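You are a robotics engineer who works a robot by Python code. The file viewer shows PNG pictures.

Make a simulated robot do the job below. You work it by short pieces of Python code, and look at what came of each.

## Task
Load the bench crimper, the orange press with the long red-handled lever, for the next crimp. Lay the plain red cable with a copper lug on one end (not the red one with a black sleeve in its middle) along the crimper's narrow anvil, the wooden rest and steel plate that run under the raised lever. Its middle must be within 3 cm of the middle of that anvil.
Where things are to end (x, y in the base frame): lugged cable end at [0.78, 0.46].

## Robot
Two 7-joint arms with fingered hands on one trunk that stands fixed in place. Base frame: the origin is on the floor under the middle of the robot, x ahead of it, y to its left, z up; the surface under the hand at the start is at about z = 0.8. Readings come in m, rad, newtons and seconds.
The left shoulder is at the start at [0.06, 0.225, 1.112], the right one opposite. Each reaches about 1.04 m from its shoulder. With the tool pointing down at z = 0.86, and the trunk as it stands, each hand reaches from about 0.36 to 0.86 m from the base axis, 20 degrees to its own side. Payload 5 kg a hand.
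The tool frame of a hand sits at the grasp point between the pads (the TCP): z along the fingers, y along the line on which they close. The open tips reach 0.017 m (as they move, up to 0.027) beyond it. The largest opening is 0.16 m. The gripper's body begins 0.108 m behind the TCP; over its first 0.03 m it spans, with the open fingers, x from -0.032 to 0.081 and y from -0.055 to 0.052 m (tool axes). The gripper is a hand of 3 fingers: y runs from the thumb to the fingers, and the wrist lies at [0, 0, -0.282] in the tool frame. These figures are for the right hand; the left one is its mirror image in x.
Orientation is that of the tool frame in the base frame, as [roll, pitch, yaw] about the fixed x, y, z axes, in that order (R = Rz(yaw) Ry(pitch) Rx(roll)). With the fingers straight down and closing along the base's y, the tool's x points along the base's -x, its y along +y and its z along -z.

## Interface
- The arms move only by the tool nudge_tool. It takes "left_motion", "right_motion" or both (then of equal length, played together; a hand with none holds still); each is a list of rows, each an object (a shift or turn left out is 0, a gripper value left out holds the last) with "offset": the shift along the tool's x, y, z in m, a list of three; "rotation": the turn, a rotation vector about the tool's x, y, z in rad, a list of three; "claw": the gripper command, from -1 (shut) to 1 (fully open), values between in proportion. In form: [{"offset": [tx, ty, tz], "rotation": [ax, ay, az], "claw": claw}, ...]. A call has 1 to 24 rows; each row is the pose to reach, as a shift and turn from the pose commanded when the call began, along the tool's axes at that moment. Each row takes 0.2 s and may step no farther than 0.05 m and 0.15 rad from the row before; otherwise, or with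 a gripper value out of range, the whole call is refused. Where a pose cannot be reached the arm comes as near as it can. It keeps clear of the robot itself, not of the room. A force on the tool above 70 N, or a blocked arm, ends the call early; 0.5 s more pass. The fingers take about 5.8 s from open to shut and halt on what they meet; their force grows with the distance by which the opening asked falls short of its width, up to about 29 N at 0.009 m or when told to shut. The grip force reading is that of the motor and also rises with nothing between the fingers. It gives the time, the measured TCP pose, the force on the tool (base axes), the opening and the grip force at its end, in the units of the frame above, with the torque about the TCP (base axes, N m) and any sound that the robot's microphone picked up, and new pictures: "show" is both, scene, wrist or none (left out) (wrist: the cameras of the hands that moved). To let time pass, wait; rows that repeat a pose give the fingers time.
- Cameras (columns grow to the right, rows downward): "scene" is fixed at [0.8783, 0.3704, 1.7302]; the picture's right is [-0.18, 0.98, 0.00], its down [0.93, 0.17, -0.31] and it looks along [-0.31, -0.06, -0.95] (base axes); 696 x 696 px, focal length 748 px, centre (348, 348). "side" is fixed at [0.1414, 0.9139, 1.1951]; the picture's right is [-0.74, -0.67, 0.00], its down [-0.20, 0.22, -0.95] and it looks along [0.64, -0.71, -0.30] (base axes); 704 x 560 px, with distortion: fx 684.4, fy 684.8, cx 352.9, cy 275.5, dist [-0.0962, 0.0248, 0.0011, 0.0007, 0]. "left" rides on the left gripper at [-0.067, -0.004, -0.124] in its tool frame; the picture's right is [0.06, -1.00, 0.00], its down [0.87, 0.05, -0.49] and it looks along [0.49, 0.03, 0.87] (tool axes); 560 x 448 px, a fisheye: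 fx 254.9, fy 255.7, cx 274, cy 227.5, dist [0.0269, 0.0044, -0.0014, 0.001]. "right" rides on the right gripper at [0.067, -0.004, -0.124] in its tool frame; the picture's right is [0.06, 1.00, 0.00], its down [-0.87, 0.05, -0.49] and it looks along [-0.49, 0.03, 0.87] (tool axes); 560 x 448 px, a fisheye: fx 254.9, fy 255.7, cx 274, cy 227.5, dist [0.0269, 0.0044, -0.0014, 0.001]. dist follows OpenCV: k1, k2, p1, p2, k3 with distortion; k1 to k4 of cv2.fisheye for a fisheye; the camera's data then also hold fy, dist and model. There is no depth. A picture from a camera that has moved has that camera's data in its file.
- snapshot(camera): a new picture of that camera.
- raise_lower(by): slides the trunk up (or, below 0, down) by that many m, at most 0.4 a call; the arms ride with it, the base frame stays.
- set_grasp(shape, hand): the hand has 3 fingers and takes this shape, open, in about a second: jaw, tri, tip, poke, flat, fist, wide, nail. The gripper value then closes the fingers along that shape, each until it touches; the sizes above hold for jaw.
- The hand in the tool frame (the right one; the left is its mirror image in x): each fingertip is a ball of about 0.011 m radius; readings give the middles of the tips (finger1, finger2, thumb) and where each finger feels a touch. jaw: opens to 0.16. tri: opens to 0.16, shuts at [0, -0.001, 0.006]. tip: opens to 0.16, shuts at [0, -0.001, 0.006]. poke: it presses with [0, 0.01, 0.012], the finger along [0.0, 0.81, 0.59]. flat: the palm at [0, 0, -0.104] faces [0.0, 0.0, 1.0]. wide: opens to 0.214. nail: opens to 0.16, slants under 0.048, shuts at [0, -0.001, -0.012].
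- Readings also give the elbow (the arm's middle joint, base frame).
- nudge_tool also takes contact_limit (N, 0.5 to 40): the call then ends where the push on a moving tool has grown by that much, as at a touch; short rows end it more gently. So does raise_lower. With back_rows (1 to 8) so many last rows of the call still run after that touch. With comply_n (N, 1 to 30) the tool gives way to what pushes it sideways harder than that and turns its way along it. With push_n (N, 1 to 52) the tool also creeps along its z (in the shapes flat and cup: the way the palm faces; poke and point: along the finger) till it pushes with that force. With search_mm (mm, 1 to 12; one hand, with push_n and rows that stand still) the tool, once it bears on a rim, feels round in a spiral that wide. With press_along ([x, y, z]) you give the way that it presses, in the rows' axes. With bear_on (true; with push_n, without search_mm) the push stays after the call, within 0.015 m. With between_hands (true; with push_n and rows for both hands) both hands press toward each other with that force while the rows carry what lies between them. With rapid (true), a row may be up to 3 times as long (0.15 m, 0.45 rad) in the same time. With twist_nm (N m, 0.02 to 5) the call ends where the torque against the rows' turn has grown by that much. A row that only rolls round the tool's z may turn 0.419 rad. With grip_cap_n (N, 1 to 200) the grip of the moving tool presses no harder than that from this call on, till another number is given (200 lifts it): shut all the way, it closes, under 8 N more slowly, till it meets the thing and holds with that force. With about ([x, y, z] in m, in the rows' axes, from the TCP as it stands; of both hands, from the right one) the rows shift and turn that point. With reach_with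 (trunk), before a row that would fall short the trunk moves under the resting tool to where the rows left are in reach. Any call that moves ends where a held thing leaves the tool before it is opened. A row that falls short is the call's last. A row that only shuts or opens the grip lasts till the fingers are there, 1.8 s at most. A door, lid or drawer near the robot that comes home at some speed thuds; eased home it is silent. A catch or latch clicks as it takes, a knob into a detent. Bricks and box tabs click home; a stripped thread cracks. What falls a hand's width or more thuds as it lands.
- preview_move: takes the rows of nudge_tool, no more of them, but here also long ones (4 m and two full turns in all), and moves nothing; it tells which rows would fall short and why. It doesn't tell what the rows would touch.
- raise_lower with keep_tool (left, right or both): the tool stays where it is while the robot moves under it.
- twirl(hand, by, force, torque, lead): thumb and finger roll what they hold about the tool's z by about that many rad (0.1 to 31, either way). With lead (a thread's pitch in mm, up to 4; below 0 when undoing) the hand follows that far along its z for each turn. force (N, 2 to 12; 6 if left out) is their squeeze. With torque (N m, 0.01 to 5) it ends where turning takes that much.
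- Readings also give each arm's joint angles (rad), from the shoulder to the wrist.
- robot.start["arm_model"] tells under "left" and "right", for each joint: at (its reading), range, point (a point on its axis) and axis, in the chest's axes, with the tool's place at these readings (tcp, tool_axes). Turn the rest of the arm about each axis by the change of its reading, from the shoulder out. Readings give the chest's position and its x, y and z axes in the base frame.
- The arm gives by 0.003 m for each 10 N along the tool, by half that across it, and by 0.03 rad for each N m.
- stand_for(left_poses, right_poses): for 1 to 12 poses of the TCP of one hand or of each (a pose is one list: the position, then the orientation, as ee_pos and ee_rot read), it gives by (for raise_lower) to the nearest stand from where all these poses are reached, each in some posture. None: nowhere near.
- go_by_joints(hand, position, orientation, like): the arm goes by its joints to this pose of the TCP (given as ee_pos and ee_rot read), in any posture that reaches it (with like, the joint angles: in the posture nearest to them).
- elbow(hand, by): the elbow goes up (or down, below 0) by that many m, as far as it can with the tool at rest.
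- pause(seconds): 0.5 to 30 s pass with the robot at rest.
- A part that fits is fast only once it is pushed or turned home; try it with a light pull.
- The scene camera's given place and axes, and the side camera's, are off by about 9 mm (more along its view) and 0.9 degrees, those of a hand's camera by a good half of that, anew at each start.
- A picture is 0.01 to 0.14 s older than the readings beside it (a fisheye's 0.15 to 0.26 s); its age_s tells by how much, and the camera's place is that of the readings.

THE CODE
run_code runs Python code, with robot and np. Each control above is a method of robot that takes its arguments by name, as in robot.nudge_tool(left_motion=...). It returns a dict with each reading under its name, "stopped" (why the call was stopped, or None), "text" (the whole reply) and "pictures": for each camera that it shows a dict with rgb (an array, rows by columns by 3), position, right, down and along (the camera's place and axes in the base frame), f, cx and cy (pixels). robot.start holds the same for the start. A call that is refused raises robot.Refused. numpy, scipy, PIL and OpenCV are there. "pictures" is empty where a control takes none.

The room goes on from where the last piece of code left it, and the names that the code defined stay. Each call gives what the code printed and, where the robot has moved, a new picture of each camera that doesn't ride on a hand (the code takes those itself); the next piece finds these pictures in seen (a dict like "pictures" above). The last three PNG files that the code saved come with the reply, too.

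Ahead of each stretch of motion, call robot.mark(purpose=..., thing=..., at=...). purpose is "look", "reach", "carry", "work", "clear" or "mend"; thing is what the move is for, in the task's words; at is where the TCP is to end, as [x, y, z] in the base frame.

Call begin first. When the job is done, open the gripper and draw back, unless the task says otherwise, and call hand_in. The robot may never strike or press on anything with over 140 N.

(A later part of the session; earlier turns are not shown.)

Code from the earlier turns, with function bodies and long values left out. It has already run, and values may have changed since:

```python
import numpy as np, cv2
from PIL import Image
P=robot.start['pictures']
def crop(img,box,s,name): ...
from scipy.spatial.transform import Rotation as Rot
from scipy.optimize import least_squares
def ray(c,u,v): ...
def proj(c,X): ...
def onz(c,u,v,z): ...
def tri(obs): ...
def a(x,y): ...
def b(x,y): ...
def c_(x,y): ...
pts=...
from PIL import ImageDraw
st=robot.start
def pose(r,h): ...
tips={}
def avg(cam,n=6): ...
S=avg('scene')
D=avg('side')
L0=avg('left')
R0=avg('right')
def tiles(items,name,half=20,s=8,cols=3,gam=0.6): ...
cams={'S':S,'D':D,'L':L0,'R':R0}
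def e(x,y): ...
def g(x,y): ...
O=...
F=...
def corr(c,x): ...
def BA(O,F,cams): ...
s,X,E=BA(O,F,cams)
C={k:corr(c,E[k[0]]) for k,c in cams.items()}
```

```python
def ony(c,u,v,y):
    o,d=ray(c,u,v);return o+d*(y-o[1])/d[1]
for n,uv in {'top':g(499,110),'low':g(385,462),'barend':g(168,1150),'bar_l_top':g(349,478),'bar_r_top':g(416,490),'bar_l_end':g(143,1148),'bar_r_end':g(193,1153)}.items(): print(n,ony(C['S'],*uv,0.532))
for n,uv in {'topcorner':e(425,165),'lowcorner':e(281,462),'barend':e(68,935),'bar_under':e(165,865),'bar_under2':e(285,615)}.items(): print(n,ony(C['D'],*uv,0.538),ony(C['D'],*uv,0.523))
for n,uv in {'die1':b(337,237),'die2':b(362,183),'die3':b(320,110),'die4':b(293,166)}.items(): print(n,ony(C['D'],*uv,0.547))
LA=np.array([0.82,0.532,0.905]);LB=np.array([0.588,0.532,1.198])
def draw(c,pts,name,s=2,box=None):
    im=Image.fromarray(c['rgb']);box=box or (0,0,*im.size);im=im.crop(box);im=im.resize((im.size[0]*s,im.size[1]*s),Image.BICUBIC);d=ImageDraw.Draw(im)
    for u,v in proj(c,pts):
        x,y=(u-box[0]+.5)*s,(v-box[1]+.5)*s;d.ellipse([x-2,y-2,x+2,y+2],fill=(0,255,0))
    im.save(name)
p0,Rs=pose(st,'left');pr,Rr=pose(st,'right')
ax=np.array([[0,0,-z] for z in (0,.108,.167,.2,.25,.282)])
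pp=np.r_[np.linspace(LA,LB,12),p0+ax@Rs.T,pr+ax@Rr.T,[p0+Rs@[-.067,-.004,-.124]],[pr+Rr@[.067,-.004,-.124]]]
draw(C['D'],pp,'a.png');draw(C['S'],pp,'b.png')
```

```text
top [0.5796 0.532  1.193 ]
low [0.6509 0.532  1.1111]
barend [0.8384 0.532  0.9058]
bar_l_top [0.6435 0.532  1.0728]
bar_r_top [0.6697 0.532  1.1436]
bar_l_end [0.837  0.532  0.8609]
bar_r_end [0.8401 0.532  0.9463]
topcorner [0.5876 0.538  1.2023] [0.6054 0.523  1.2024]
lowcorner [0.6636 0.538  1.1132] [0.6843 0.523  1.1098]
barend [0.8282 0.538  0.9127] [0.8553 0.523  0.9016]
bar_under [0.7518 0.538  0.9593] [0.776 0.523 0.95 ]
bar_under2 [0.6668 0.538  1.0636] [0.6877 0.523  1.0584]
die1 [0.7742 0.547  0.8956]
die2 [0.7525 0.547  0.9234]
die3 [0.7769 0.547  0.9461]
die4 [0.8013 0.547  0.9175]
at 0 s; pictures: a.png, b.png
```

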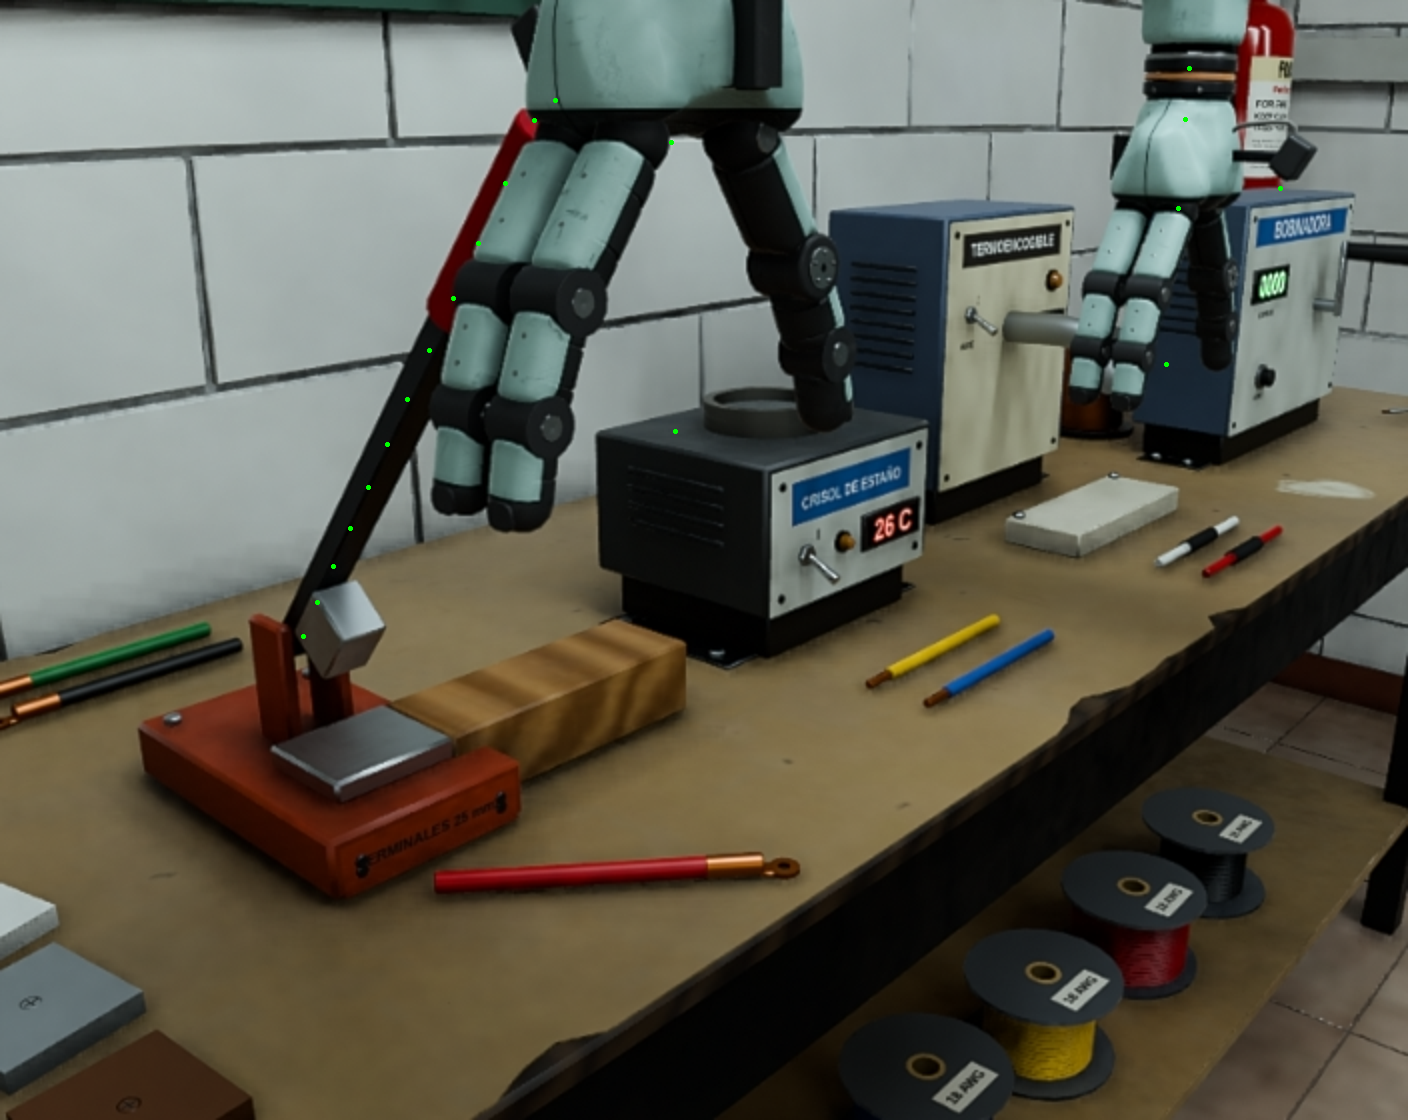

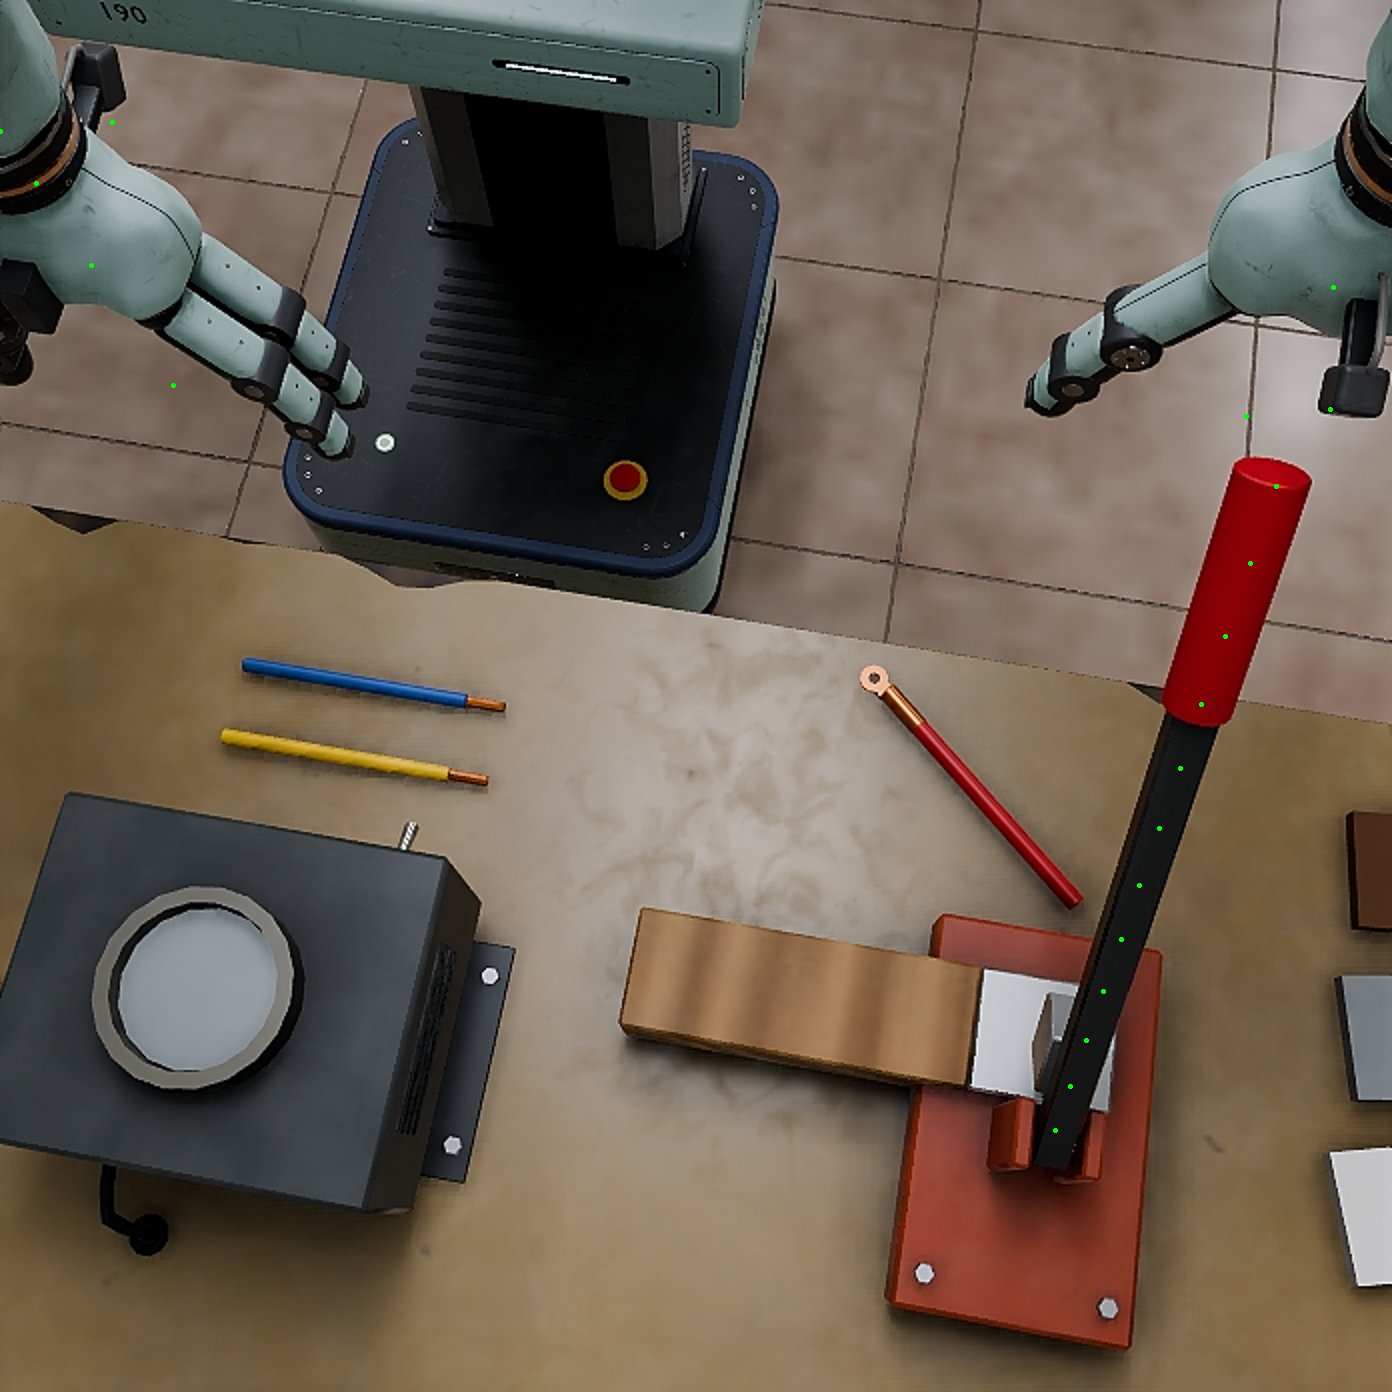

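```python
LA=np.array([0.828,0.532,0.899]);LB=np.array([0.581,0.532,1.194])
def boxpts(lo,hi,n=5):
    return np.stack(np.meshgrid(*[np.linspace(l,h,n) for l,h in zip(lo,hi)]),-1).reshape(-1,3)
def cyl(r,z0,z1,n=8):
    return np.array([[r*np.cos(t),r*np.sin(t),z] for t in np.linspace(0,6.283,20) for z in np.linspace(z0,z1,n)])
HP={'cam':boxpts([-.095,-.02,-.165],[-.03,.016,-.124]),'box':boxpts([.03,-.016,-.168],[.048,.016,-.13]),'body':boxpts([-.035,-.056,-.17],[.035,.056,-.104],7),
    'wrist':np.r_[cyl(.035,-.22,-.17),cyl(.045,-.33,-.22)],'fing':boxpts([-.028,-.05,-.104],[.028,.05,-.02])}
def segd(Q,A,B):
    t=np.clip((Q-A)@(B-A)/((B-A)@(B-A)),0,1);return np.linalg.norm(Q-A-t[:,None]*(B-A),axis=1)
def clear(p,R):
    return {k:round(float(segd(p+Q@R.T,LA,LB-0.005*(LB-LA)/np.linalg.norm(LB-LA)).min()-.015),3) for k,Q in HP.items()}
def ori(lugang,al,be):
    x=np.array([np.cos(lugang),np.sin(lugang),0]);z=np.array([0,0,-1.]);R=np.stack([x,np.cross(z,x),z],1)
    return R@Rot.from_rotvec([-np.radians(be),0,0]).as_matrix()@Rot.from_rotvec([0,-np.radians(al),0]).as_matrix()
u=X['ring']-X['tail'];u[2]=0;print(np.linalg.norm(u));u/=np.linalg.norm(u);ang=np.arctan2(u[1],u[0]);print(np.degrees(ang))
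G=X['tail']+0.102*u;G[2]=0.80;print(G)
T=np.array([0.771,0.443,0.853])
for al,be in [(0,0),(4,0),(6,0),(6,2),(8,0),(8,2)]:
    print(al,be,ori(ang,al,be)[:,2],clear(G,ori(ang,al,be)),clear(G+[0,0,.03],ori(ang,al,be))['wrist'],clear(T,ori(np.pi/2,al,be)))
def rows(p0,R0,poses,claw=None):
    out=[]
    for i,(p,R) in enumerate(poses):
        r={'offset':(R0.T@(p-p0)).tolist(),'rotation':Rot.from_matrix(R0.T@R).as_rotvec().tolist()}
        if claw is not None: r['claw']=float(claw if np.isscalar(claw) else claw[i])
        out.append(r)
    return out
def bez(Ps,t):
    Ps=[np.array(p,float) for p in Ps]
    while len(Ps)>1: Ps=[a_*(1-t)+b_*t for a_,b_ in zip(Ps,Ps[1:])]
    return Ps[0]
def slerp(Ra,Rb,t): return Ra@Rot.from_rotvec(t*Rot.from_matrix(Ra.T@Rb).as_rotvec()).as_matrix()
def ease(n): t=np.arange(1,n+1)/n;return 0.3*t+0.7*(3*t**2-2*t**3)
Rg=ori(ang,6,0)
PG=G+np.array([-.012,-.014,.05])
path=[(bez([p0,(.43,.47,1.10),(.55,.41,.95),PG],t),slerp(Rs,Rg,t)) for t in ease(22)]
for p,R in path: print(p,clear(p,R))
print(robot.preview_move(left_motion=rows(p0,Rs,path))['text'])
for al,be in [(6,0),(0,0),(6,4)]:
    print(robot.stand_for(left_poses=[list(G)+list(Rot.from_matrix(Rg).as_euler('xyz')),list(T+[0,0,.02])+list(Rot.from_matrix(ori(np.pi/2,al,be)).as_euler('xyz'))])['text'])
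print(robot.preview_move(left_motion=rows(p0,Rs,[(PG,Rg),(G,Rg),(np.array([.66,.42,.88]),ori(np.radians(160),6,0)),(T+[0,0,.02],ori(np.pi/2,6,0)),(T,ori(np.pi/2,6,0))]))['text'])
```

```text
0.18994525932415574
-131.1849919229881
[0.6084 0.4741 0.8   ]
0 0 [ 0.  0. -1.] {'cam': 0.051, 'box': 0.144, 'body': 0.085, 'wrist': 0.004, 'fing': 0.126} -0.001 {'cam': 0.104, 'box': 0.026, 'body': 0.039, 'wrist': 0.047, 'fing': 0.046}
4 0 [ 0.0459  0.0525 -0.9976] {'cam': 0.054, 'box': 0.155, 'body': 0.095, 'wrist': 0.024, 'fing': 0.131} 0.017 {'cam': 0.094, 'box': 0.016, 'body': 0.028, 'wrist': 0.036, 'fing': 0.039}
6 0 [ 0.0688  0.0787 -0.9945] {'cam': 0.056, 'box': 0.161, 'body': 0.1, 'wrist': 0.034, 'fing': 0.133} 0.026 {'cam': 0.088, 'box': 0.011, 'body': 0.022, 'wrist': 0.03, 'fing': 0.036}
6 2 [ 0.0427  0.1015 -0.9939] {'cam': 0.054, 'box': 0.161, 'body': 0.1, 'wrist': 0.037, 'fing': 0.134} 0.033 {'cam': 0.088, 'box': 0.011, 'body': 0.021, 'wrist': 0.028, 'fing': 0.036}
8 0 [ 0.0916  0.1047 -0.9903] {'cam': 0.058, 'box': 0.166, 'body': 0.104, 'wrist': 0.044, 'fing': 0.136} 0.036 {'cam': 0.083, 'box': 0.006, 'body': 0.016, 'wrist': 0.025, 'fing': 0.033}
8 2 [ 0.0656  0.1275 -0.9897] {'cam': 0.056, 'box': 0.166, 'body': 0.105, 'wrist': 0.048, 'fing': 0.137} 0.042 {'cam': 0.082, 'box': 0.005, 'body': 0.016, 'wrist': 0.022, 'fing': 0.032}
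[0.4853 0.5479 1.0825] {'cam': 0.002, 'box': 0.116, 'body': 0.049, 'wrist': 0.075, 'fing': 0.056}
[0.4817 0.5417 1.0832] {'cam': 0.004, 'box': 0.12, 'body': 0.053, 'wrist': 0.078, 'fing': 0.061}
[0.4779 0.5339 1.083 ] {'cam': 0.006, 'box': 0.124, 'body': 0.057, 'wrist': 0.081, 'fing': 0.064}
[0.4748 0.5248 1.0816] {'cam': 0.008, 'box': 0.128, 'body': 0.061, 'wrist': 0.084, 'fing': 0.068}
[0.473  0.5148 1.0784] {'cam': 0.009, 'box': 0.131, 'body': 0.065, 'wrist': 0.085, 'fing': 0.072}
[0.4728 0.5043 1.073 ] {'cam': 0.009, 'box': 0.133, 'body': 0.067, 'wrist': 0.084, 'fing': 0.075}
[0.4747 0.4936 1.0652] {'cam': 0.009, 'box': 0.134, 'body': 0.069, 'wrist': 0.082, 'fing': 0.078}
[0.4788 0.4831 1.0548] {'cam': 0.01, 'box': 0.134, 'body': 0.069, 'wrist': 0.079, 'fing': 0.08}
[0.4851 0.4732 1.042 ] {'cam': 0.01, 'box': 0.134, 'body': 0.069, 'wrist': 0.075, 'fing': 0.084}
[0.4933 0.4643 1.027 ] {'cam': 0.012, 'box': 0.133, 'body': 0.067, 'wrist': 0.072, 'fing': 0.089}
[0.5031 0.4565 1.0102] {'cam': 0.015, 'box': 0.131, 'body': 0.064, 'wrist': 0.071, 'fing': 0.096}
[0.5141 0.4503 0.9921] {'cam': 0.02, 'box': 0.131, 'body': 0.064, 'wrist': 0.065, 'fing': 0.103}
[0.5258 0.4458 0.9731] {'cam': 0.025, 'box': 0.133, 'body': 0.069, 'wrist': 0.059, 'fing': 0.109}
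[0.5376 0.4429 0.954 ] {'cam': 0.029, 'box': 0.137, 'body': 0.075, 'wrist': 0.057, 'fing': 0.115}
[0.5491 0.4418 0.9353] {'cam': 0.032, 'box': 0.142, 'body': 0.081, 'wrist': 0.055, 'fing': 0.12}
[0.5599 0.4423 0.9175] {'cam': 0.035, 'box': 0.146, 'body': 0.085, 'wrist': 0.053, 'fing': 0.123}
[0.5695 0.4441 0.901 ] {'cam': 0.038, 'box': 0.148, 'body': 0.089, 'wrist': 0.051, 'fing': 0.125}
[0.5778 0.447  0.8863] {'cam': 0.039, 'box': 0.15, 'body': 0.091, 'wrist': 0.049, 'fing': 0.127}
[0.5846 0.4505 0.8737] {'cam': 0.04, 'box': 0.152, 'body': 0.092, 'wrist': 0.046, 'fing': 0.126}
[0.59   0.4541 0.8633] {'cam': 0.039, 'box': 0.152, 'body': 0.092, 'wrist': 0.044, 'fing': 0.126}
[0.5939 0.4575 0.8554] {'cam': 0.039, 'box': 0.152, 'body': 0.092, 'wrist': 0.041, 'fing': 0.125}
[0.5964 0.4601 0.85  ] {'cam': 0.039, 'box': 0.152, 'body': 0.091, 'wrist': 0.039, 'fing': 0.123}
every row is in reach
left fingertips at the last pose, as now bent (base frame): [[0.538, 0.531, 0.847], [0.519, 0.508, 0.844], [0.666, 0.399, 0.846]]
by: None
by: None
by: None
every row is in reach
left fingertips at the last pose, as now bent (base frame): [[0.862, 0.427, 0.85], [0.862, 0.457, 0.847], [0.679, 0.442, 0.849]]
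at 0 s; pictures: scene, side
```

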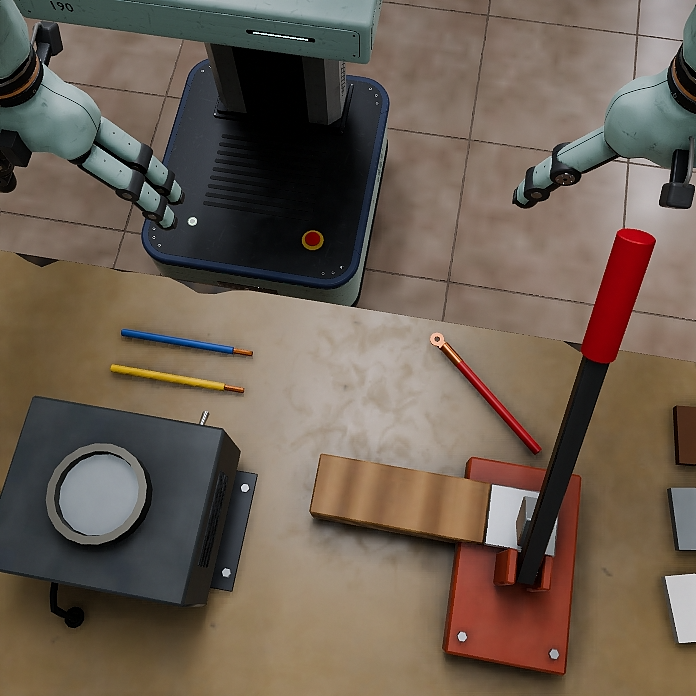

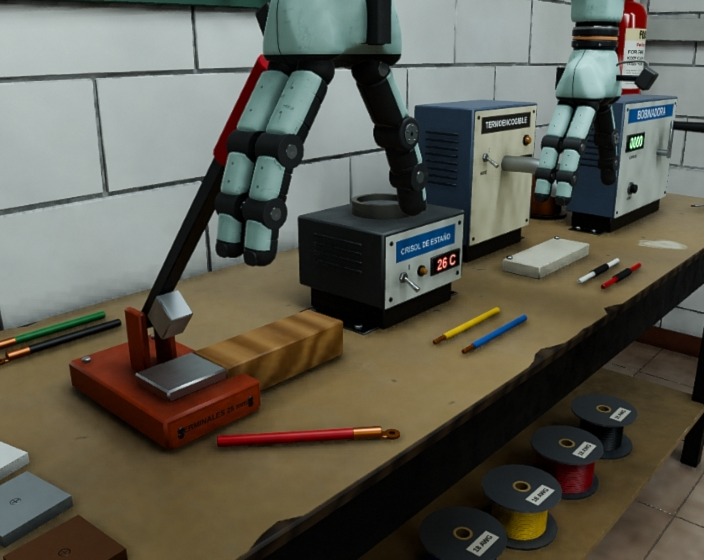

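```python
def sf(p,R): return robot.stand_for(left_poses=[[float(v) for v in list(p)+list(Rot.from_matrix(R).as_euler('xyz'))]])['text']
print(sf(G+[0,0,.01],Rg))
for be in (0,3,5,8,12): print(be,sf(T+[0,0,.01],ori(np.pi/2,5,be)),clear(T,ori(np.pi/2,5,be)))
Rg=ori(ang,5,1.5)
PG=G+np.array([-.012,-.014,.055])
path=[(bez([p0,(.385,.48,1.11),(.54,.39,.94),PG],t),slerp(Rs,Rg,t**1.5)) for t in ease(24)]
for p,R in path: print(p,clear(p,R))
print(clear(G,Rg))
print(robot.preview_move(left_motion=rows(p0,Rs,path))['text'])
```

```text
by: 0.0
0 by: None {'cam': 0.091, 'box': 0.014, 'body': 0.025, 'wrist': 0.033, 'fing': 0.038}
3 by: None {'cam': 0.09, 'box': 0.013, 'body': 0.024, 'wrist': 0.03, 'fing': 0.038}
5 by: None {'cam': 0.09, 'box': 0.012, 'body': 0.025, 'wrist': 0.028, 'fing': 0.037}
8 by: 0.0 {'cam': 0.09, 'box': 0.012, 'body': 0.024, 'wrist': 0.024, 'fing': 0.037}
12 by: 0.0 {'cam': 0.09, 'box': 0.012, 'body': 0.025, 'wrist': 0.016, 'fing': 0.037}
[0.4835 0.5488 1.0829] {'cam': 0.003, 'box': 0.118, 'body': 0.051, 'wrist': 0.077, 'fing': 0.058}
[0.4774 0.5438 1.0841] {'cam': 0.007, 'box': 0.124, 'body': 0.057, 'wrist': 0.082, 'fing': 0.065}
[0.4708 0.5375 1.0848] {'cam': 0.012, 'box': 0.131, 'body': 0.064, 'wrist': 0.087, 'fing': 0.071}
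[0.4644 0.5298 1.0845] {'cam': 0.016, 'box': 0.137, 'body': 0.07, 'wrist': 0.092, 'fing': 0.077}
[0.459  0.5212 1.0826] {'cam': 0.02, 'box': 0.143, 'body': 0.076, 'wrist': 0.096, 'fing': 0.083}
[0.4553 0.5116 1.0789] {'cam': 0.023, 'box': 0.147, 'body': 0.081, 'wrist': 0.098, 'fing': 0.089}
[0.4537 0.5015 1.073 ] {'cam': 0.025, 'box': 0.149, 'body': 0.084, 'wrist': 0.099, 'fing': 0.092}
[0.4545 0.491  1.0648] {'cam': 0.026, 'box': 0.151, 'body': 0.085, 'wrist': 0.098, 'fing': 0.094}
[0.4579 0.4806 1.0543] {'cam': 0.028, 'box': 0.151, 'body': 0.085, 'wrist': 0.095, 'fing': 0.096}
[0.4639 0.4705 1.0416] {'cam': 0.029, 'box': 0.149, 'body': 0.083, 'wrist': 0.091, 'fing': 0.099}
[0.4722 0.4611 1.027 ] {'cam': 0.029, 'box': 0.147, 'body': 0.08, 'wrist': 0.088, 'fing': 0.101}
[0.4825 0.4528 1.0108] {'cam': 0.031, 'box': 0.144, 'body': 0.076, 'wrist': 0.085, 'fing': 0.106}
[0.4942 0.4458 0.9936] {'cam': 0.036, 'box': 0.142, 'body': 0.073, 'wrist': 0.077, 'fing': 0.112}
[0.507  0.4404 0.9759] {'cam': 0.039, 'box': 0.142, 'body': 0.074, 'wrist': 0.07, 'fing': 0.117}
[0.5202 0.4368 0.9581] {'cam': 0.041, 'box': 0.143, 'body': 0.079, 'wrist': 0.066, 'fing': 0.122}
[0.5333 0.435  0.9407] {'cam': 0.042, 'box': 0.147, 'body': 0.083, 'wrist': 0.064, 'fing': 0.126}
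[0.5458 0.4349 0.9242] {'cam': 0.043, 'box': 0.15, 'body': 0.087, 'wrist': 0.061, 'fing': 0.128}
[0.5574 0.4365 0.9089] {'cam': 0.042, 'box': 0.151, 'body': 0.09, 'wrist': 0.058, 'fing': 0.13}
[0.5677 0.4395 0.8952] {'cam': 0.042, 'box': 0.152, 'body': 0.092, 'wrist': 0.055, 'fing': 0.13}
[0.5765 0.4435 0.8833] {'cam': 0.041, 'box': 0.151, 'body': 0.092, 'wrist': 0.052, 'fing': 0.129}
[0.5837 0.448  0.8733] {'cam': 0.04, 'box': 0.15, 'body': 0.091, 'wrist': 0.049, 'fing': 0.128}
[0.5894 0.4526 0.8653] {'cam': 0.038, 'box': 0.149, 'body': 0.09, 'wrist': 0.045, 'fing': 0.125}
[0.5936 0.4568 0.8592] {'cam': 0.036, 'box': 0.148, 'body': 0.088, 'wrist': 0.042, 'fing': 0.123}
[0.5964 0.4601 0.855 ] {'cam': 0.034, 'box': 0.147, 'body': 0.087, 'wrist': 0.039, 'fing': 0.12}
{'cam': 0.053, 'box': 0.158, 'body': 0.097, 'wrist': 0.031, 'fing': 0.132}
every row is in reach
left fingertips at the last pose, as now bent (base frame): [[0.538, 0.531, 0.854], [0.519, 0.508, 0.851], [0.666, 0.399, 0.849]]
at 0 s; pictures: scene, side
```

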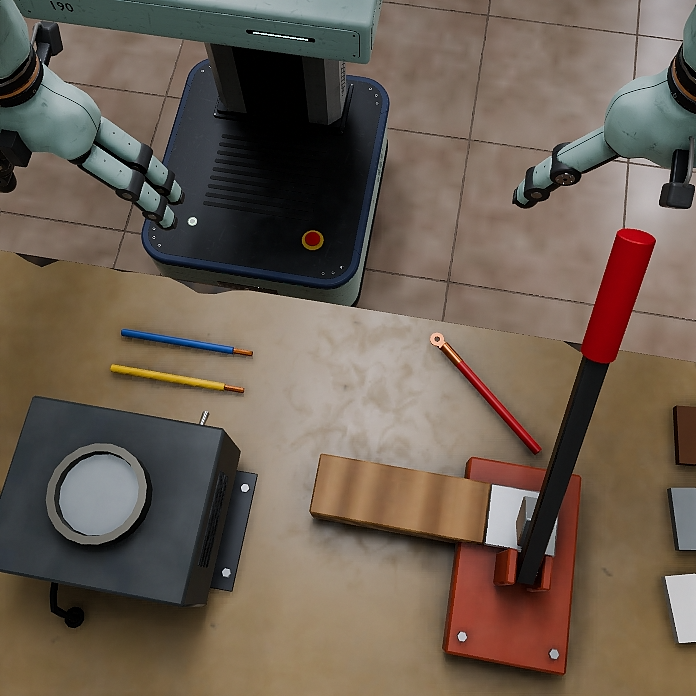

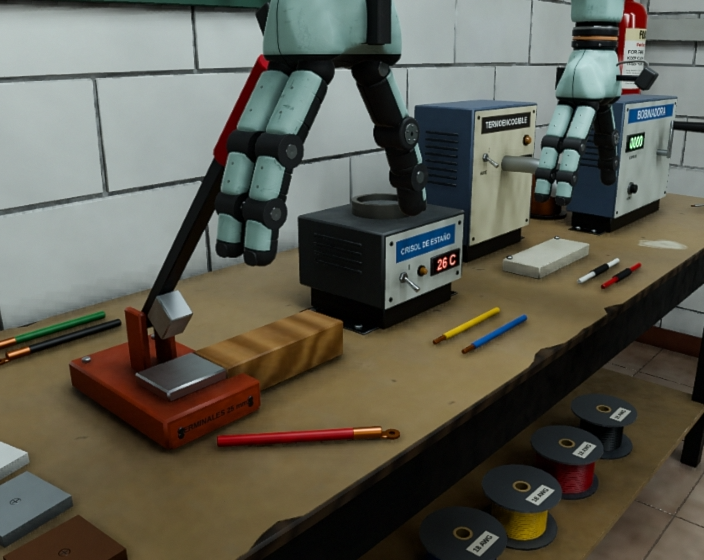

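```python
PG=G+np.array([-.022,-.027,.065])
path=[(bez([p0,(.385,.48,1.11),(.53,.39,.95),PG],t),slerp(Rs,Rg,t**1.5)) for t in ease(24)]
print([min(clear(p,R).values()) for p,R in path])
robot.mark(purpose='reach',thing='red cable with a copper lug',at=[float(v) for v in G])
r=robot.set_grasp(shape='nail',hand='left');print(r['left_fingertips'],r['left_ee_pos'])
r=robot.nudge_tool(left_motion=rows(p0,Rs,path,-0.65),show='both')
print(r['text']);pc,Rc=path[-1]
L1=avg('left',4);crop(L1['rgb'],(0,0,560,448),2,'c.png')
```

```text
[0.003, 0.007, 0.012, 0.017, 0.021, 0.024, 0.026, 0.028, 0.03, 0.032, 0.033, 0.034, 0.038, 0.042, 0.045, 0.047, 0.048, 0.048, 0.048, 0.048, 0.047, 0.046, 0.045, 0.043]
[[-0.0145, 0.0912, 0.0053], [0.0158, 0.0909, 0.0054], [-0.0002, -0.0917, 0.0047]] [0.4884, 0.5523, 1.0817]
time: 6.1
left_ee_pos: [0.5867, 0.4473, 0.8645]
left_ee_rot: [3.114, 0.083, -2.292]
left_contact_force: [-0.1, -0.3, 0.4]
left_torque: [0.04, 0.0, 0.04]
left_grip_width: 0.0294
left_gripper_force: 0.1
left_shape: nail
left_fingertips: [[-0.0156, 0.0253, -0.0117], [0.0148, 0.0253, -0.0119], [0.0004, -0.0252, -0.0132]]
left_joint angles: [0.236, 0.602, -0.129, 1.71, -0.714, 0.833, 2.22]
left_elbow: [0.3114, 0.3924, 1.3822]
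right_ee_pos: [0.5325, 0.0088, 1.0295]
right_ee_rot: [-3.141, 0.0, -3.141]
right_contact_force: [0.1, -0.5, -0.4]
right_torque: [0.03, 0.03, 0.02]
right_grip_width: 0.16
right_gripper_force: 0.0
right_shape: jaw
right_fingertips: [[0.0147, 0.0895, 0.0076], [-0.0147, 0.0896, 0.0071], [-0.0005, -0.093, 0.0049]]
right_joint angles: [-0.522, 0.602, 0.035, 1.681, -0.714, 1.269, -1.164]
right_elbow: [0.2835, -0.2088, 1.445]
left joints allow a turn about the tool's z of: [5.411, -2.967]
trunk travel left (down, up): [-0.5, 0.09]
chest position: [0.0002, 0.0003, 1.1118]
chest axes: [[1.0, 0.0, -0.0004], [0.0, 1.0, -0.0002], [0.0004, 0.0002, 1.0]]
at 6 s; pictures: scene, side, c.png
```

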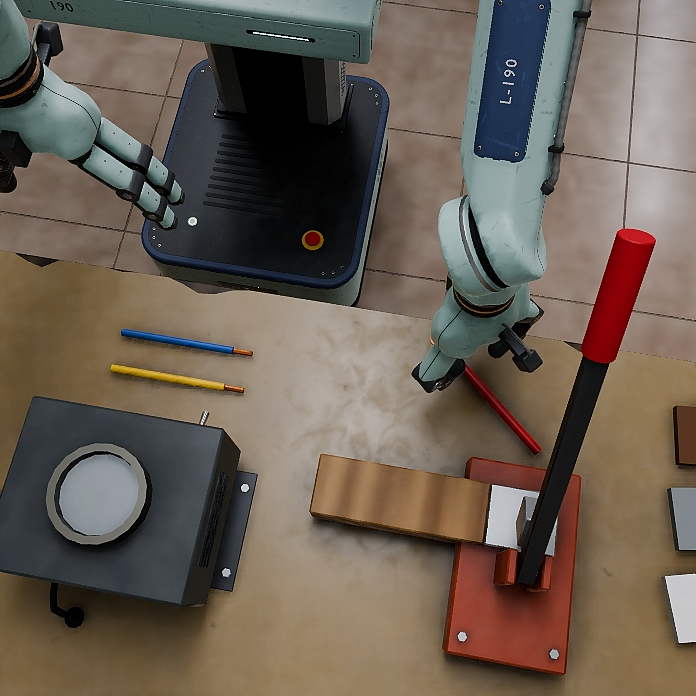

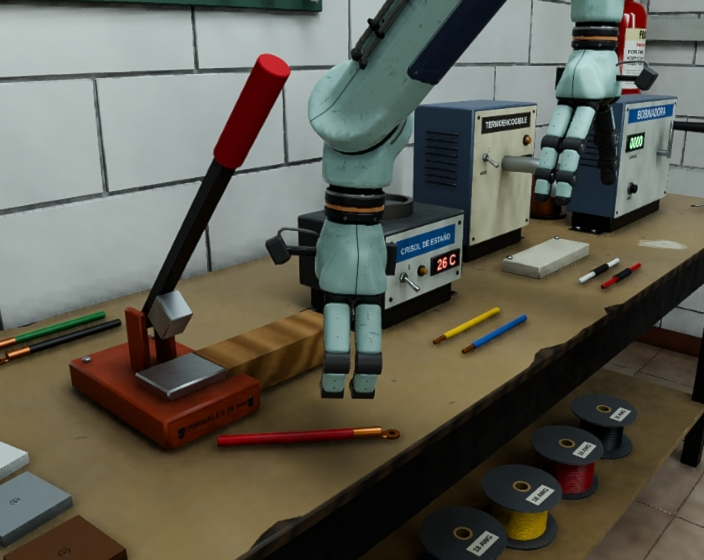

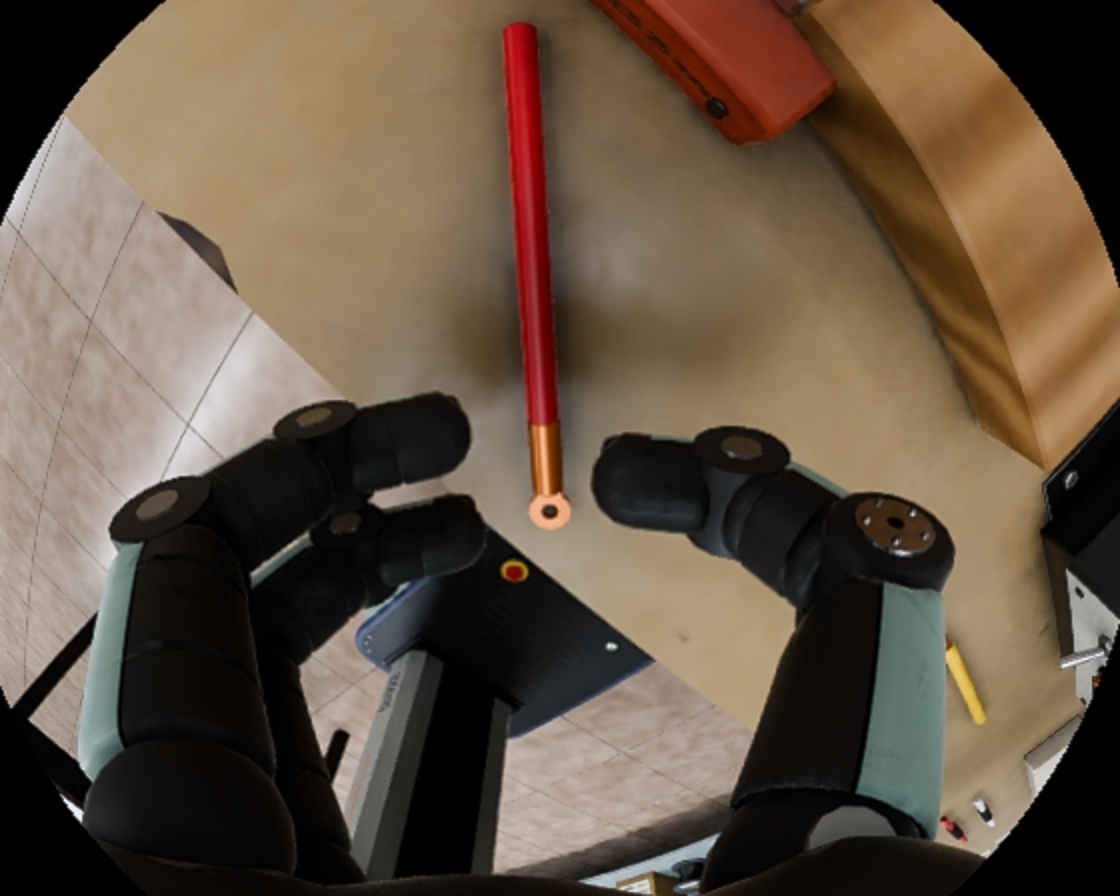

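```python
cams['L1']=L1
O['ring'].append(('L1',*c_(550,511)));O['joint'].append(('L1',*c_(544,424)));O['tail'].append(('L1',*c_(519,30)))
O['estop'].append(('L1',*c_(514,571)));O['lamp'].append(('L1',*c_(611,646)));O['yellowtail'].append(('L1',*c_(980,720)))
p1,R1=pose(r,'left');t1=p1+np.array(r['left_fingertips'])@R1.T
s,X,E=BA(O,F,cams);print(s.cost,E)
for k in X:print(k,X[k])
C={k:corr(c,E[k[0]]) for k,c in cams.items()}
print(proj(C['L1'],t1)*2+.5,proj(L1,t1)*2+.5,proj(C['D'],t1))
for n in ('ring','joint','tail'):
    print(n,R1.T@(X[n]-p1),R1.T@(onz(C['L1'],*O[n][-1][1:],X[n][2])-p1),R1.T@(onz(L1,*O[n][-1][1:],X[n][2])-p1))
D1=corr(avg('side',4),E['D'])
draw(D1,np.r_[t1,[p1+R1@[0,0,-.282]],[LB]],'a.png',3,(200,30,440,460))
draw(C['L1'],np.r_[t1,[X['ring'],X['joint'],X['tail']]],'b.png',4,(150,150,400,320))
print(tri([(C['S'],*g(499,110)),(D1,274,65)]))
```

```text
21.29145714207033 {'S': array([-0.006 ,  0.0065,  0.006 ,  0.0049, -0.0148,  0.0079]), 'D': array([ 0.0006, -0.0011, -0.0131, -0.0094, -0.0078,  0.0013]), 'L': array([ 0.0028, -0.0042,  0.0029, -0.003 ,  0.    , -0.0081]), 'R': array([-0.0002, -0.0003, -0.0048, -0.0005,  0.0073, -0.0027])}
ring [0.5491 0.4071 0.8021]
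joint [0.5764 0.4386 0.8048]
tail [0.6735 0.5495 0.8051]
wood_near_r [0.7319 0.291  0.8519]
wood_far_r [0.7982 0.2905 0.8513]
plate_near_r [0.7315 0.4916 0.8516]
plate_far_r [0.7976 0.4916 0.8517]
plate_far_l [0.7983 0.5696 0.851 ]
bolt [0.9004 0.5809 0.842 ]
base_near_l [0.7008 0.5951 0.8365]
base_near_r [0.7016 0.4665 0.837 ]
yellowtip [0.66   0.174  0.8034]
bluetip [0.6098 0.1744 0.8036]
yellowtail [ 0.6609 -0.0011  0.8033]
bluetail [ 0.6103 -0.0016  0.8031]
estop [0.1688 0.1339 0.2576]
lamp [ 0.1697 -0.1366  0.2554]
[[430.8277 432.1168]
 [449.964  531.2938]
 [637.7274 481.3154]] [[444.2814 418.2509]
 [462.1109 517.4197]
 [646.6969 465.3378]] [[328.766  383.9035]
 [358.1684 384.3841]
 [339.8181 363.1249]]
ring [0.06   0.0002 0.0577] [0.0598 0.0003 0.0577] [0.064  0.0036 0.0574]
joint [0.0182 0.0004 0.0584] [0.0184 0.0004 0.0584] [0.0219 0.0033 0.0582]
tail [-0.1287  0.0004  0.0704] [-0.1287  0.0005  0.0704] [-0.1287  0.0024  0.0704]
(array([0.5801, 0.5308, 1.1925]), [0.0002, 0.0002])
at 6 s; pictures: a.png, b.png
```

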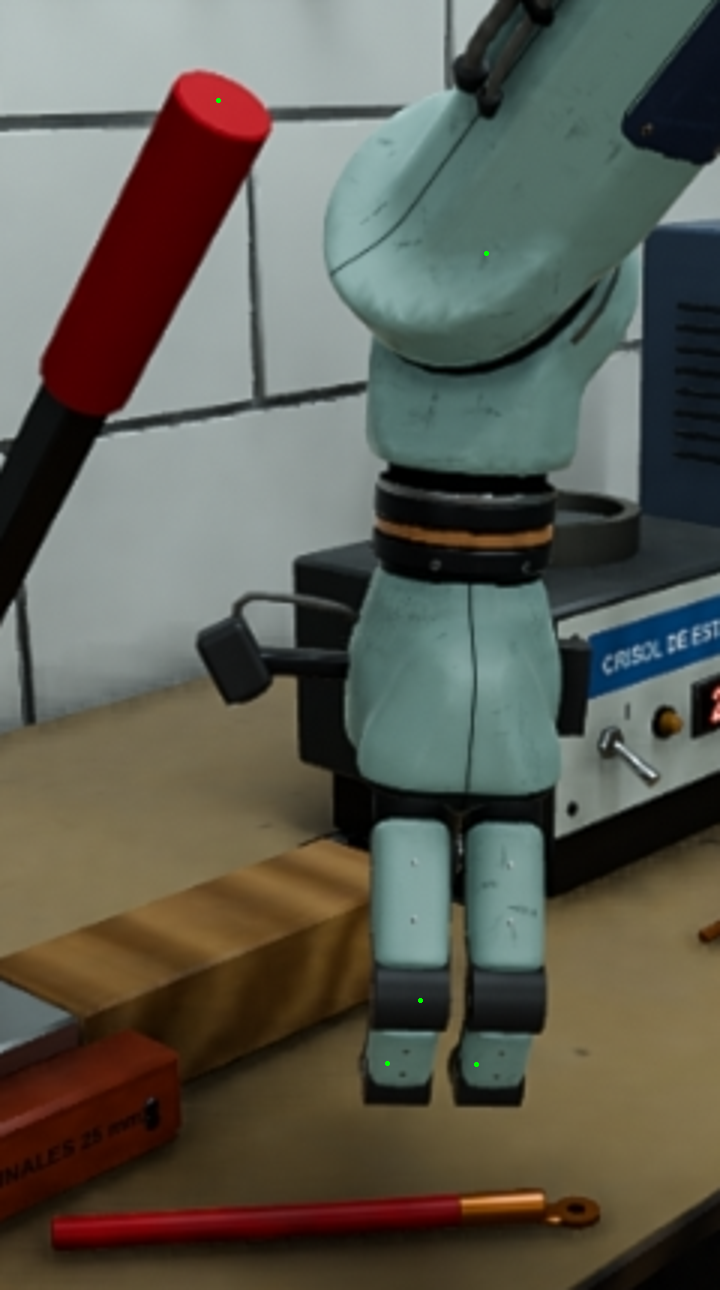

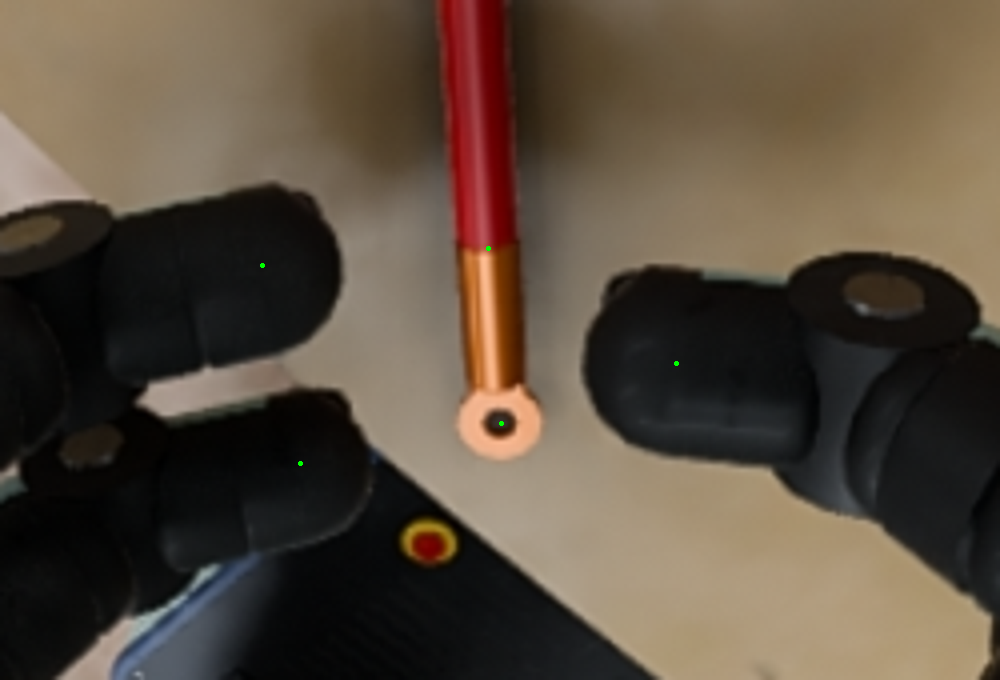

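```python
u=X['ring']-X['tail'];u[2]=0;u/=np.linalg.norm(u);ang=np.arctan2(u[1],u[0])
G=X['tail']+0.102*u;G[2]=0.807
Rg=ori(ang,4.5,1.0)
path=[(bez([pc,G+[-.003,-.004,.03],G],t),slerp(Rc,Rg,t)) for t in ease(8)]
print(G,[min(clear(p,R).values()) for p,R in path])
robot.mark(purpose='reach',thing='red cable with a copper lug',at=[float(G[0]),float(G[1]),0.802])
r=robot.nudge_tool(left_motion=rows(pc,Rc,path,-0.71));pc,Rc=path[-1]
def rep(r): print({k:v for k,v in r.items() if k.startswith('left') or k in('stopped','time')})
rep(r)
if not r['stopped'] and np.linalg.norm(r['left_contact_force'])<2:
    r=robot.nudge_tool(left_motion=[{}]*4,push_n=3);print(r['text'])
L2=avg('left',3);crop(L2['rgb'],(0,0,560,448),2,'c.png')
```

```text
[0.6064 0.4727 0.807 ] [0.042, 0.04, 0.039, 0.034, 0.03, 0.028, 0.028, 0.028]
{'stopped': None, 'time': 8.1, 'left_ee_pos': [0.6068, 0.4736, 0.8073], 'left_ee_rot': [3.125, 0.08, -2.291], 'left_contact_force': [0.3, -0.2, 0.5], 'left_torque': [-0.02, 0.0, 0.0], 'left_grip_width': 0.0223, 'left_gripper_force': 0.0, 'left_shape': 'nail', 'left_fingertips': [[-0.0145, 0.0221, -0.0121], [0.0153, 0.0214, -0.0119], [0.0, -0.0236, -0.0132]], 'left_joint angles': [0.309, 0.735, -0.127, 1.604, -0.675, 0.761, 2.18], 'left_elbow': [0.3438, 0.4081, 1.3384], "left joints allow a turn about the tool's z of": [5.411, -2.443]}
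time: 9.3
left_ee_pos: [0.6054, 0.474, 0.8019]
left_ee_rot: [3.125, 0.08, -2.291]
left_contact_force: [1.0, -0.4, -0.2]
left_mean force: [-0.21, -0.04, -0.01]
left_torque: [0.01, -0.01, 0.03]
left_grip_width: 0.0223
left_gripper_force: 0.0
left_shape: nail
left_fingertips: [[-0.0145, 0.0221, -0.0121], [0.0153, 0.0214, -0.0119], [0.0, -0.0236, -0.0132]]
left_joint angles: [0.311, 0.744, -0.129, 1.602, -0.674, 0.752, 2.183]
left_elbow: [0.3464, 0.4061, 1.3334]
right_ee_pos: [0.5323, 0.0087, 1.0297]
right_ee_rot: [-3.141, 0.0, -3.141]
right_contact_force: [-0.7, -0.6, 0.7]
right_mean force: [0.05, 0.07, 0.15]
right_torque: [0.04, 0.02, -0.01]
right_grip_width: 0.16
right_gripper_force: 0.0
right_shape: jaw
right_fingertips: [[0.0147, 0.0895, 0.0076], [-0.0147, 0.0896, 0.0071], [-0.0005, -0.093, 0.0049]]
right_joint angles: [-0.522, 0.602, 0.035, 1.681, -0.714, 1.269, -1.164]
right_elbow: [0.2835, -0.2088, 1.445]
left joints allow a turn about the tool's z of: [5.411, -2.269]
trunk travel left (down, up): [-0.5, 0.09]
chest position: [-0.0001, 0.0002, 1.1118]
chest axes: [[1.0, 0.0, -0.0001], [0.0, 1.0, -0.0001], [0.0001, 0.0001, 1.0]]
at 9 s; pictures: scene, side, c.png
```

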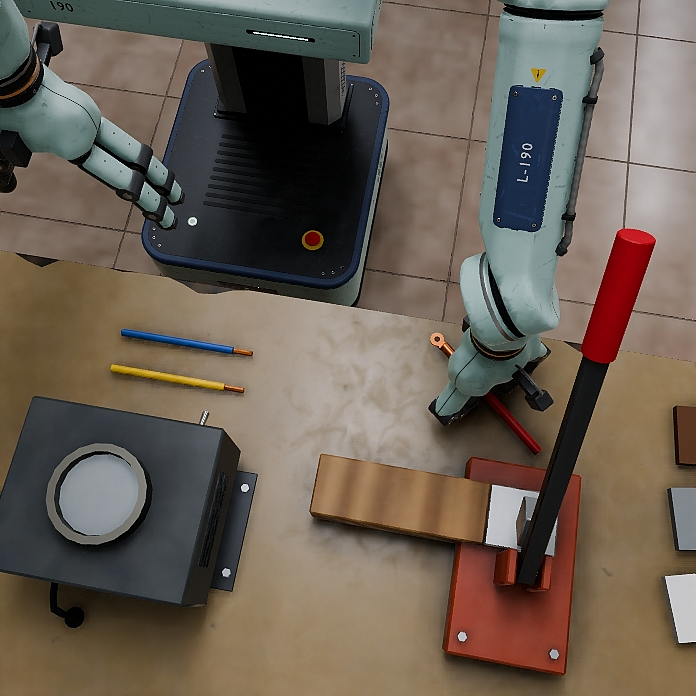

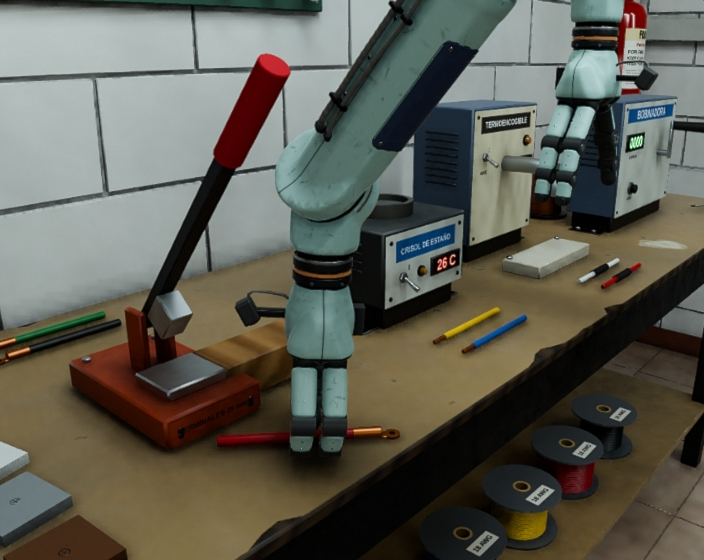

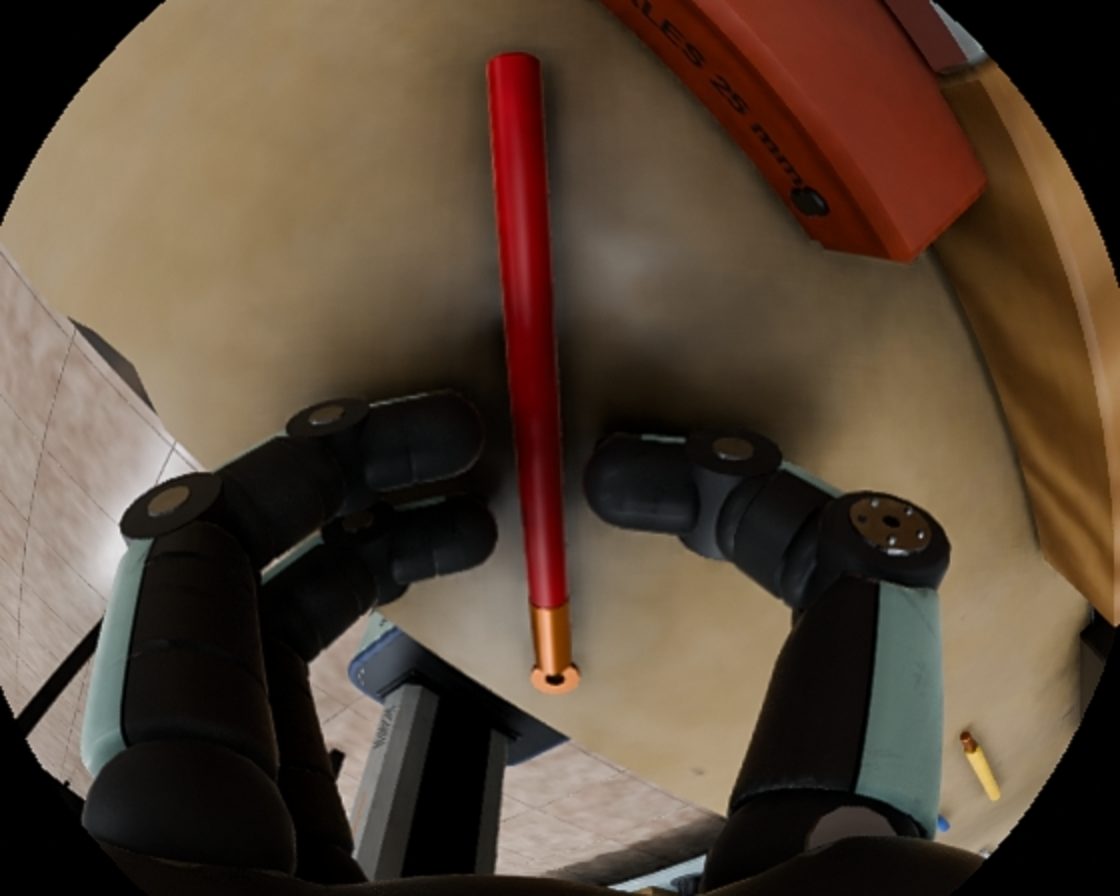

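```python
robot.mark(purpose='reach',thing='red cable with a copper lug',at=[float(G[0]),float(G[1]),0.80])
r=robot.nudge_tool(left_motion=[{}]*4,push_n=3);rep(r)
if r['left_contact_force'][2]>1.5:
    r=robot.nudge_tool(left_motion=[{'claw':-1}]*2,push_n=3,grip_cap_n=6);print(r['text'])
L2=avg('left',3);crop(L2['rgb'],(0,0,560,448),2,'c.png')
```

```text
{'stopped': None, 'time': 10.3, 'left_ee_pos': [0.6058, 0.4744, 0.7999], 'left_ee_rot': [3.125, 0.08, -2.291], 'left_contact_force': [0.4, 0.0, 3.1], 'left_mean force': [-0.42, 0.26, 0.54], 'left_torque': [-0.03, 0.02, 0.01], 'left_grip_width': 0.0226, 'left_gripper_force': 0.0, 'left_shape': 'nail', 'left_fingertips': [[-0.0145, 0.0221, -0.0121], [0.0154, 0.0216, -0.0125], [0.0, -0.0236, -0.0132]], 'left_touch': [None, [0.0204, 0.0146, -0.0024], None], 'left_joint angles': [0.312, 0.75, -0.131, 1.599, -0.672, 0.749, 2.185], 'left_elbow': [0.3462, 0.4096, 1.3338], "left joints allow a turn about the tool's z of": [5.411, -2.269]}
time: 12.1
left_ee_pos: [0.6063, 0.4746, 0.7984]
left_ee_rot: [3.126, 0.079, -2.293]
left_contact_force: [-1.3, 0.2, 2.9]
left_mean force: [-0.47, 0.32, 2.24]
left_torque: [-0.04, 0.07, -0.05]
left_grip_width: 0.0104
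left_gripper_force: 6.0
left_shape: nail
left_fingertips: [[-0.0155, 0.0138, -0.0121], [0.0143, 0.0154, -0.0129], [-0.0002, -0.0176, -0.0141]]
left_touch: [[-0.0145, 0.0047, -0.012], [0.0191, 0.008, -0.0051], [-0.0007, -0.0083, -0.0138]]
left_joint angles: [0.314, 0.752, -0.129, 1.599, -0.672, 0.747, 2.183]
left_elbow: [0.3451, 0.4065, 1.329]
right_ee_pos: [0.5321, 0.0087, 1.0297]
right_ee_rot: [-3.141, 0.0, -3.141]
right_contact_force: [-0.3, -1.0, -0.1]
right_mean force: [-0.06, -0.32, 0.42]
right_torque: [-0.02, -0.01, -0.01]
right_grip_width: 0.16
right_gripper_force: 0.2
right_shape: jaw
right_fingertips: [[0.0147, 0.0895, 0.0076], [-0.0147, 0.0896, 0.0071], [-0.0005, -0.093, 0.0049]]
right_joint angles: [-0.522, 0.602, 0.035, 1.681, -0.714, 1.269, -1.164]
right_elbow: [0.2835, -0.2088, 1.445]
left joints allow a turn about the tool's z of: [5.411, -2.269]
trunk travel left (down, up): [-0.5, 0.09]
chest position: [-0.0002, 0.0002, 1.1118]
chest axes: [[1.0, 0.0, 0.0001], [0.0, 1.0, 0.0], [-0.0001, 0.0, 1.0]]
at 12 s; pictures: scene, side, c.png
```

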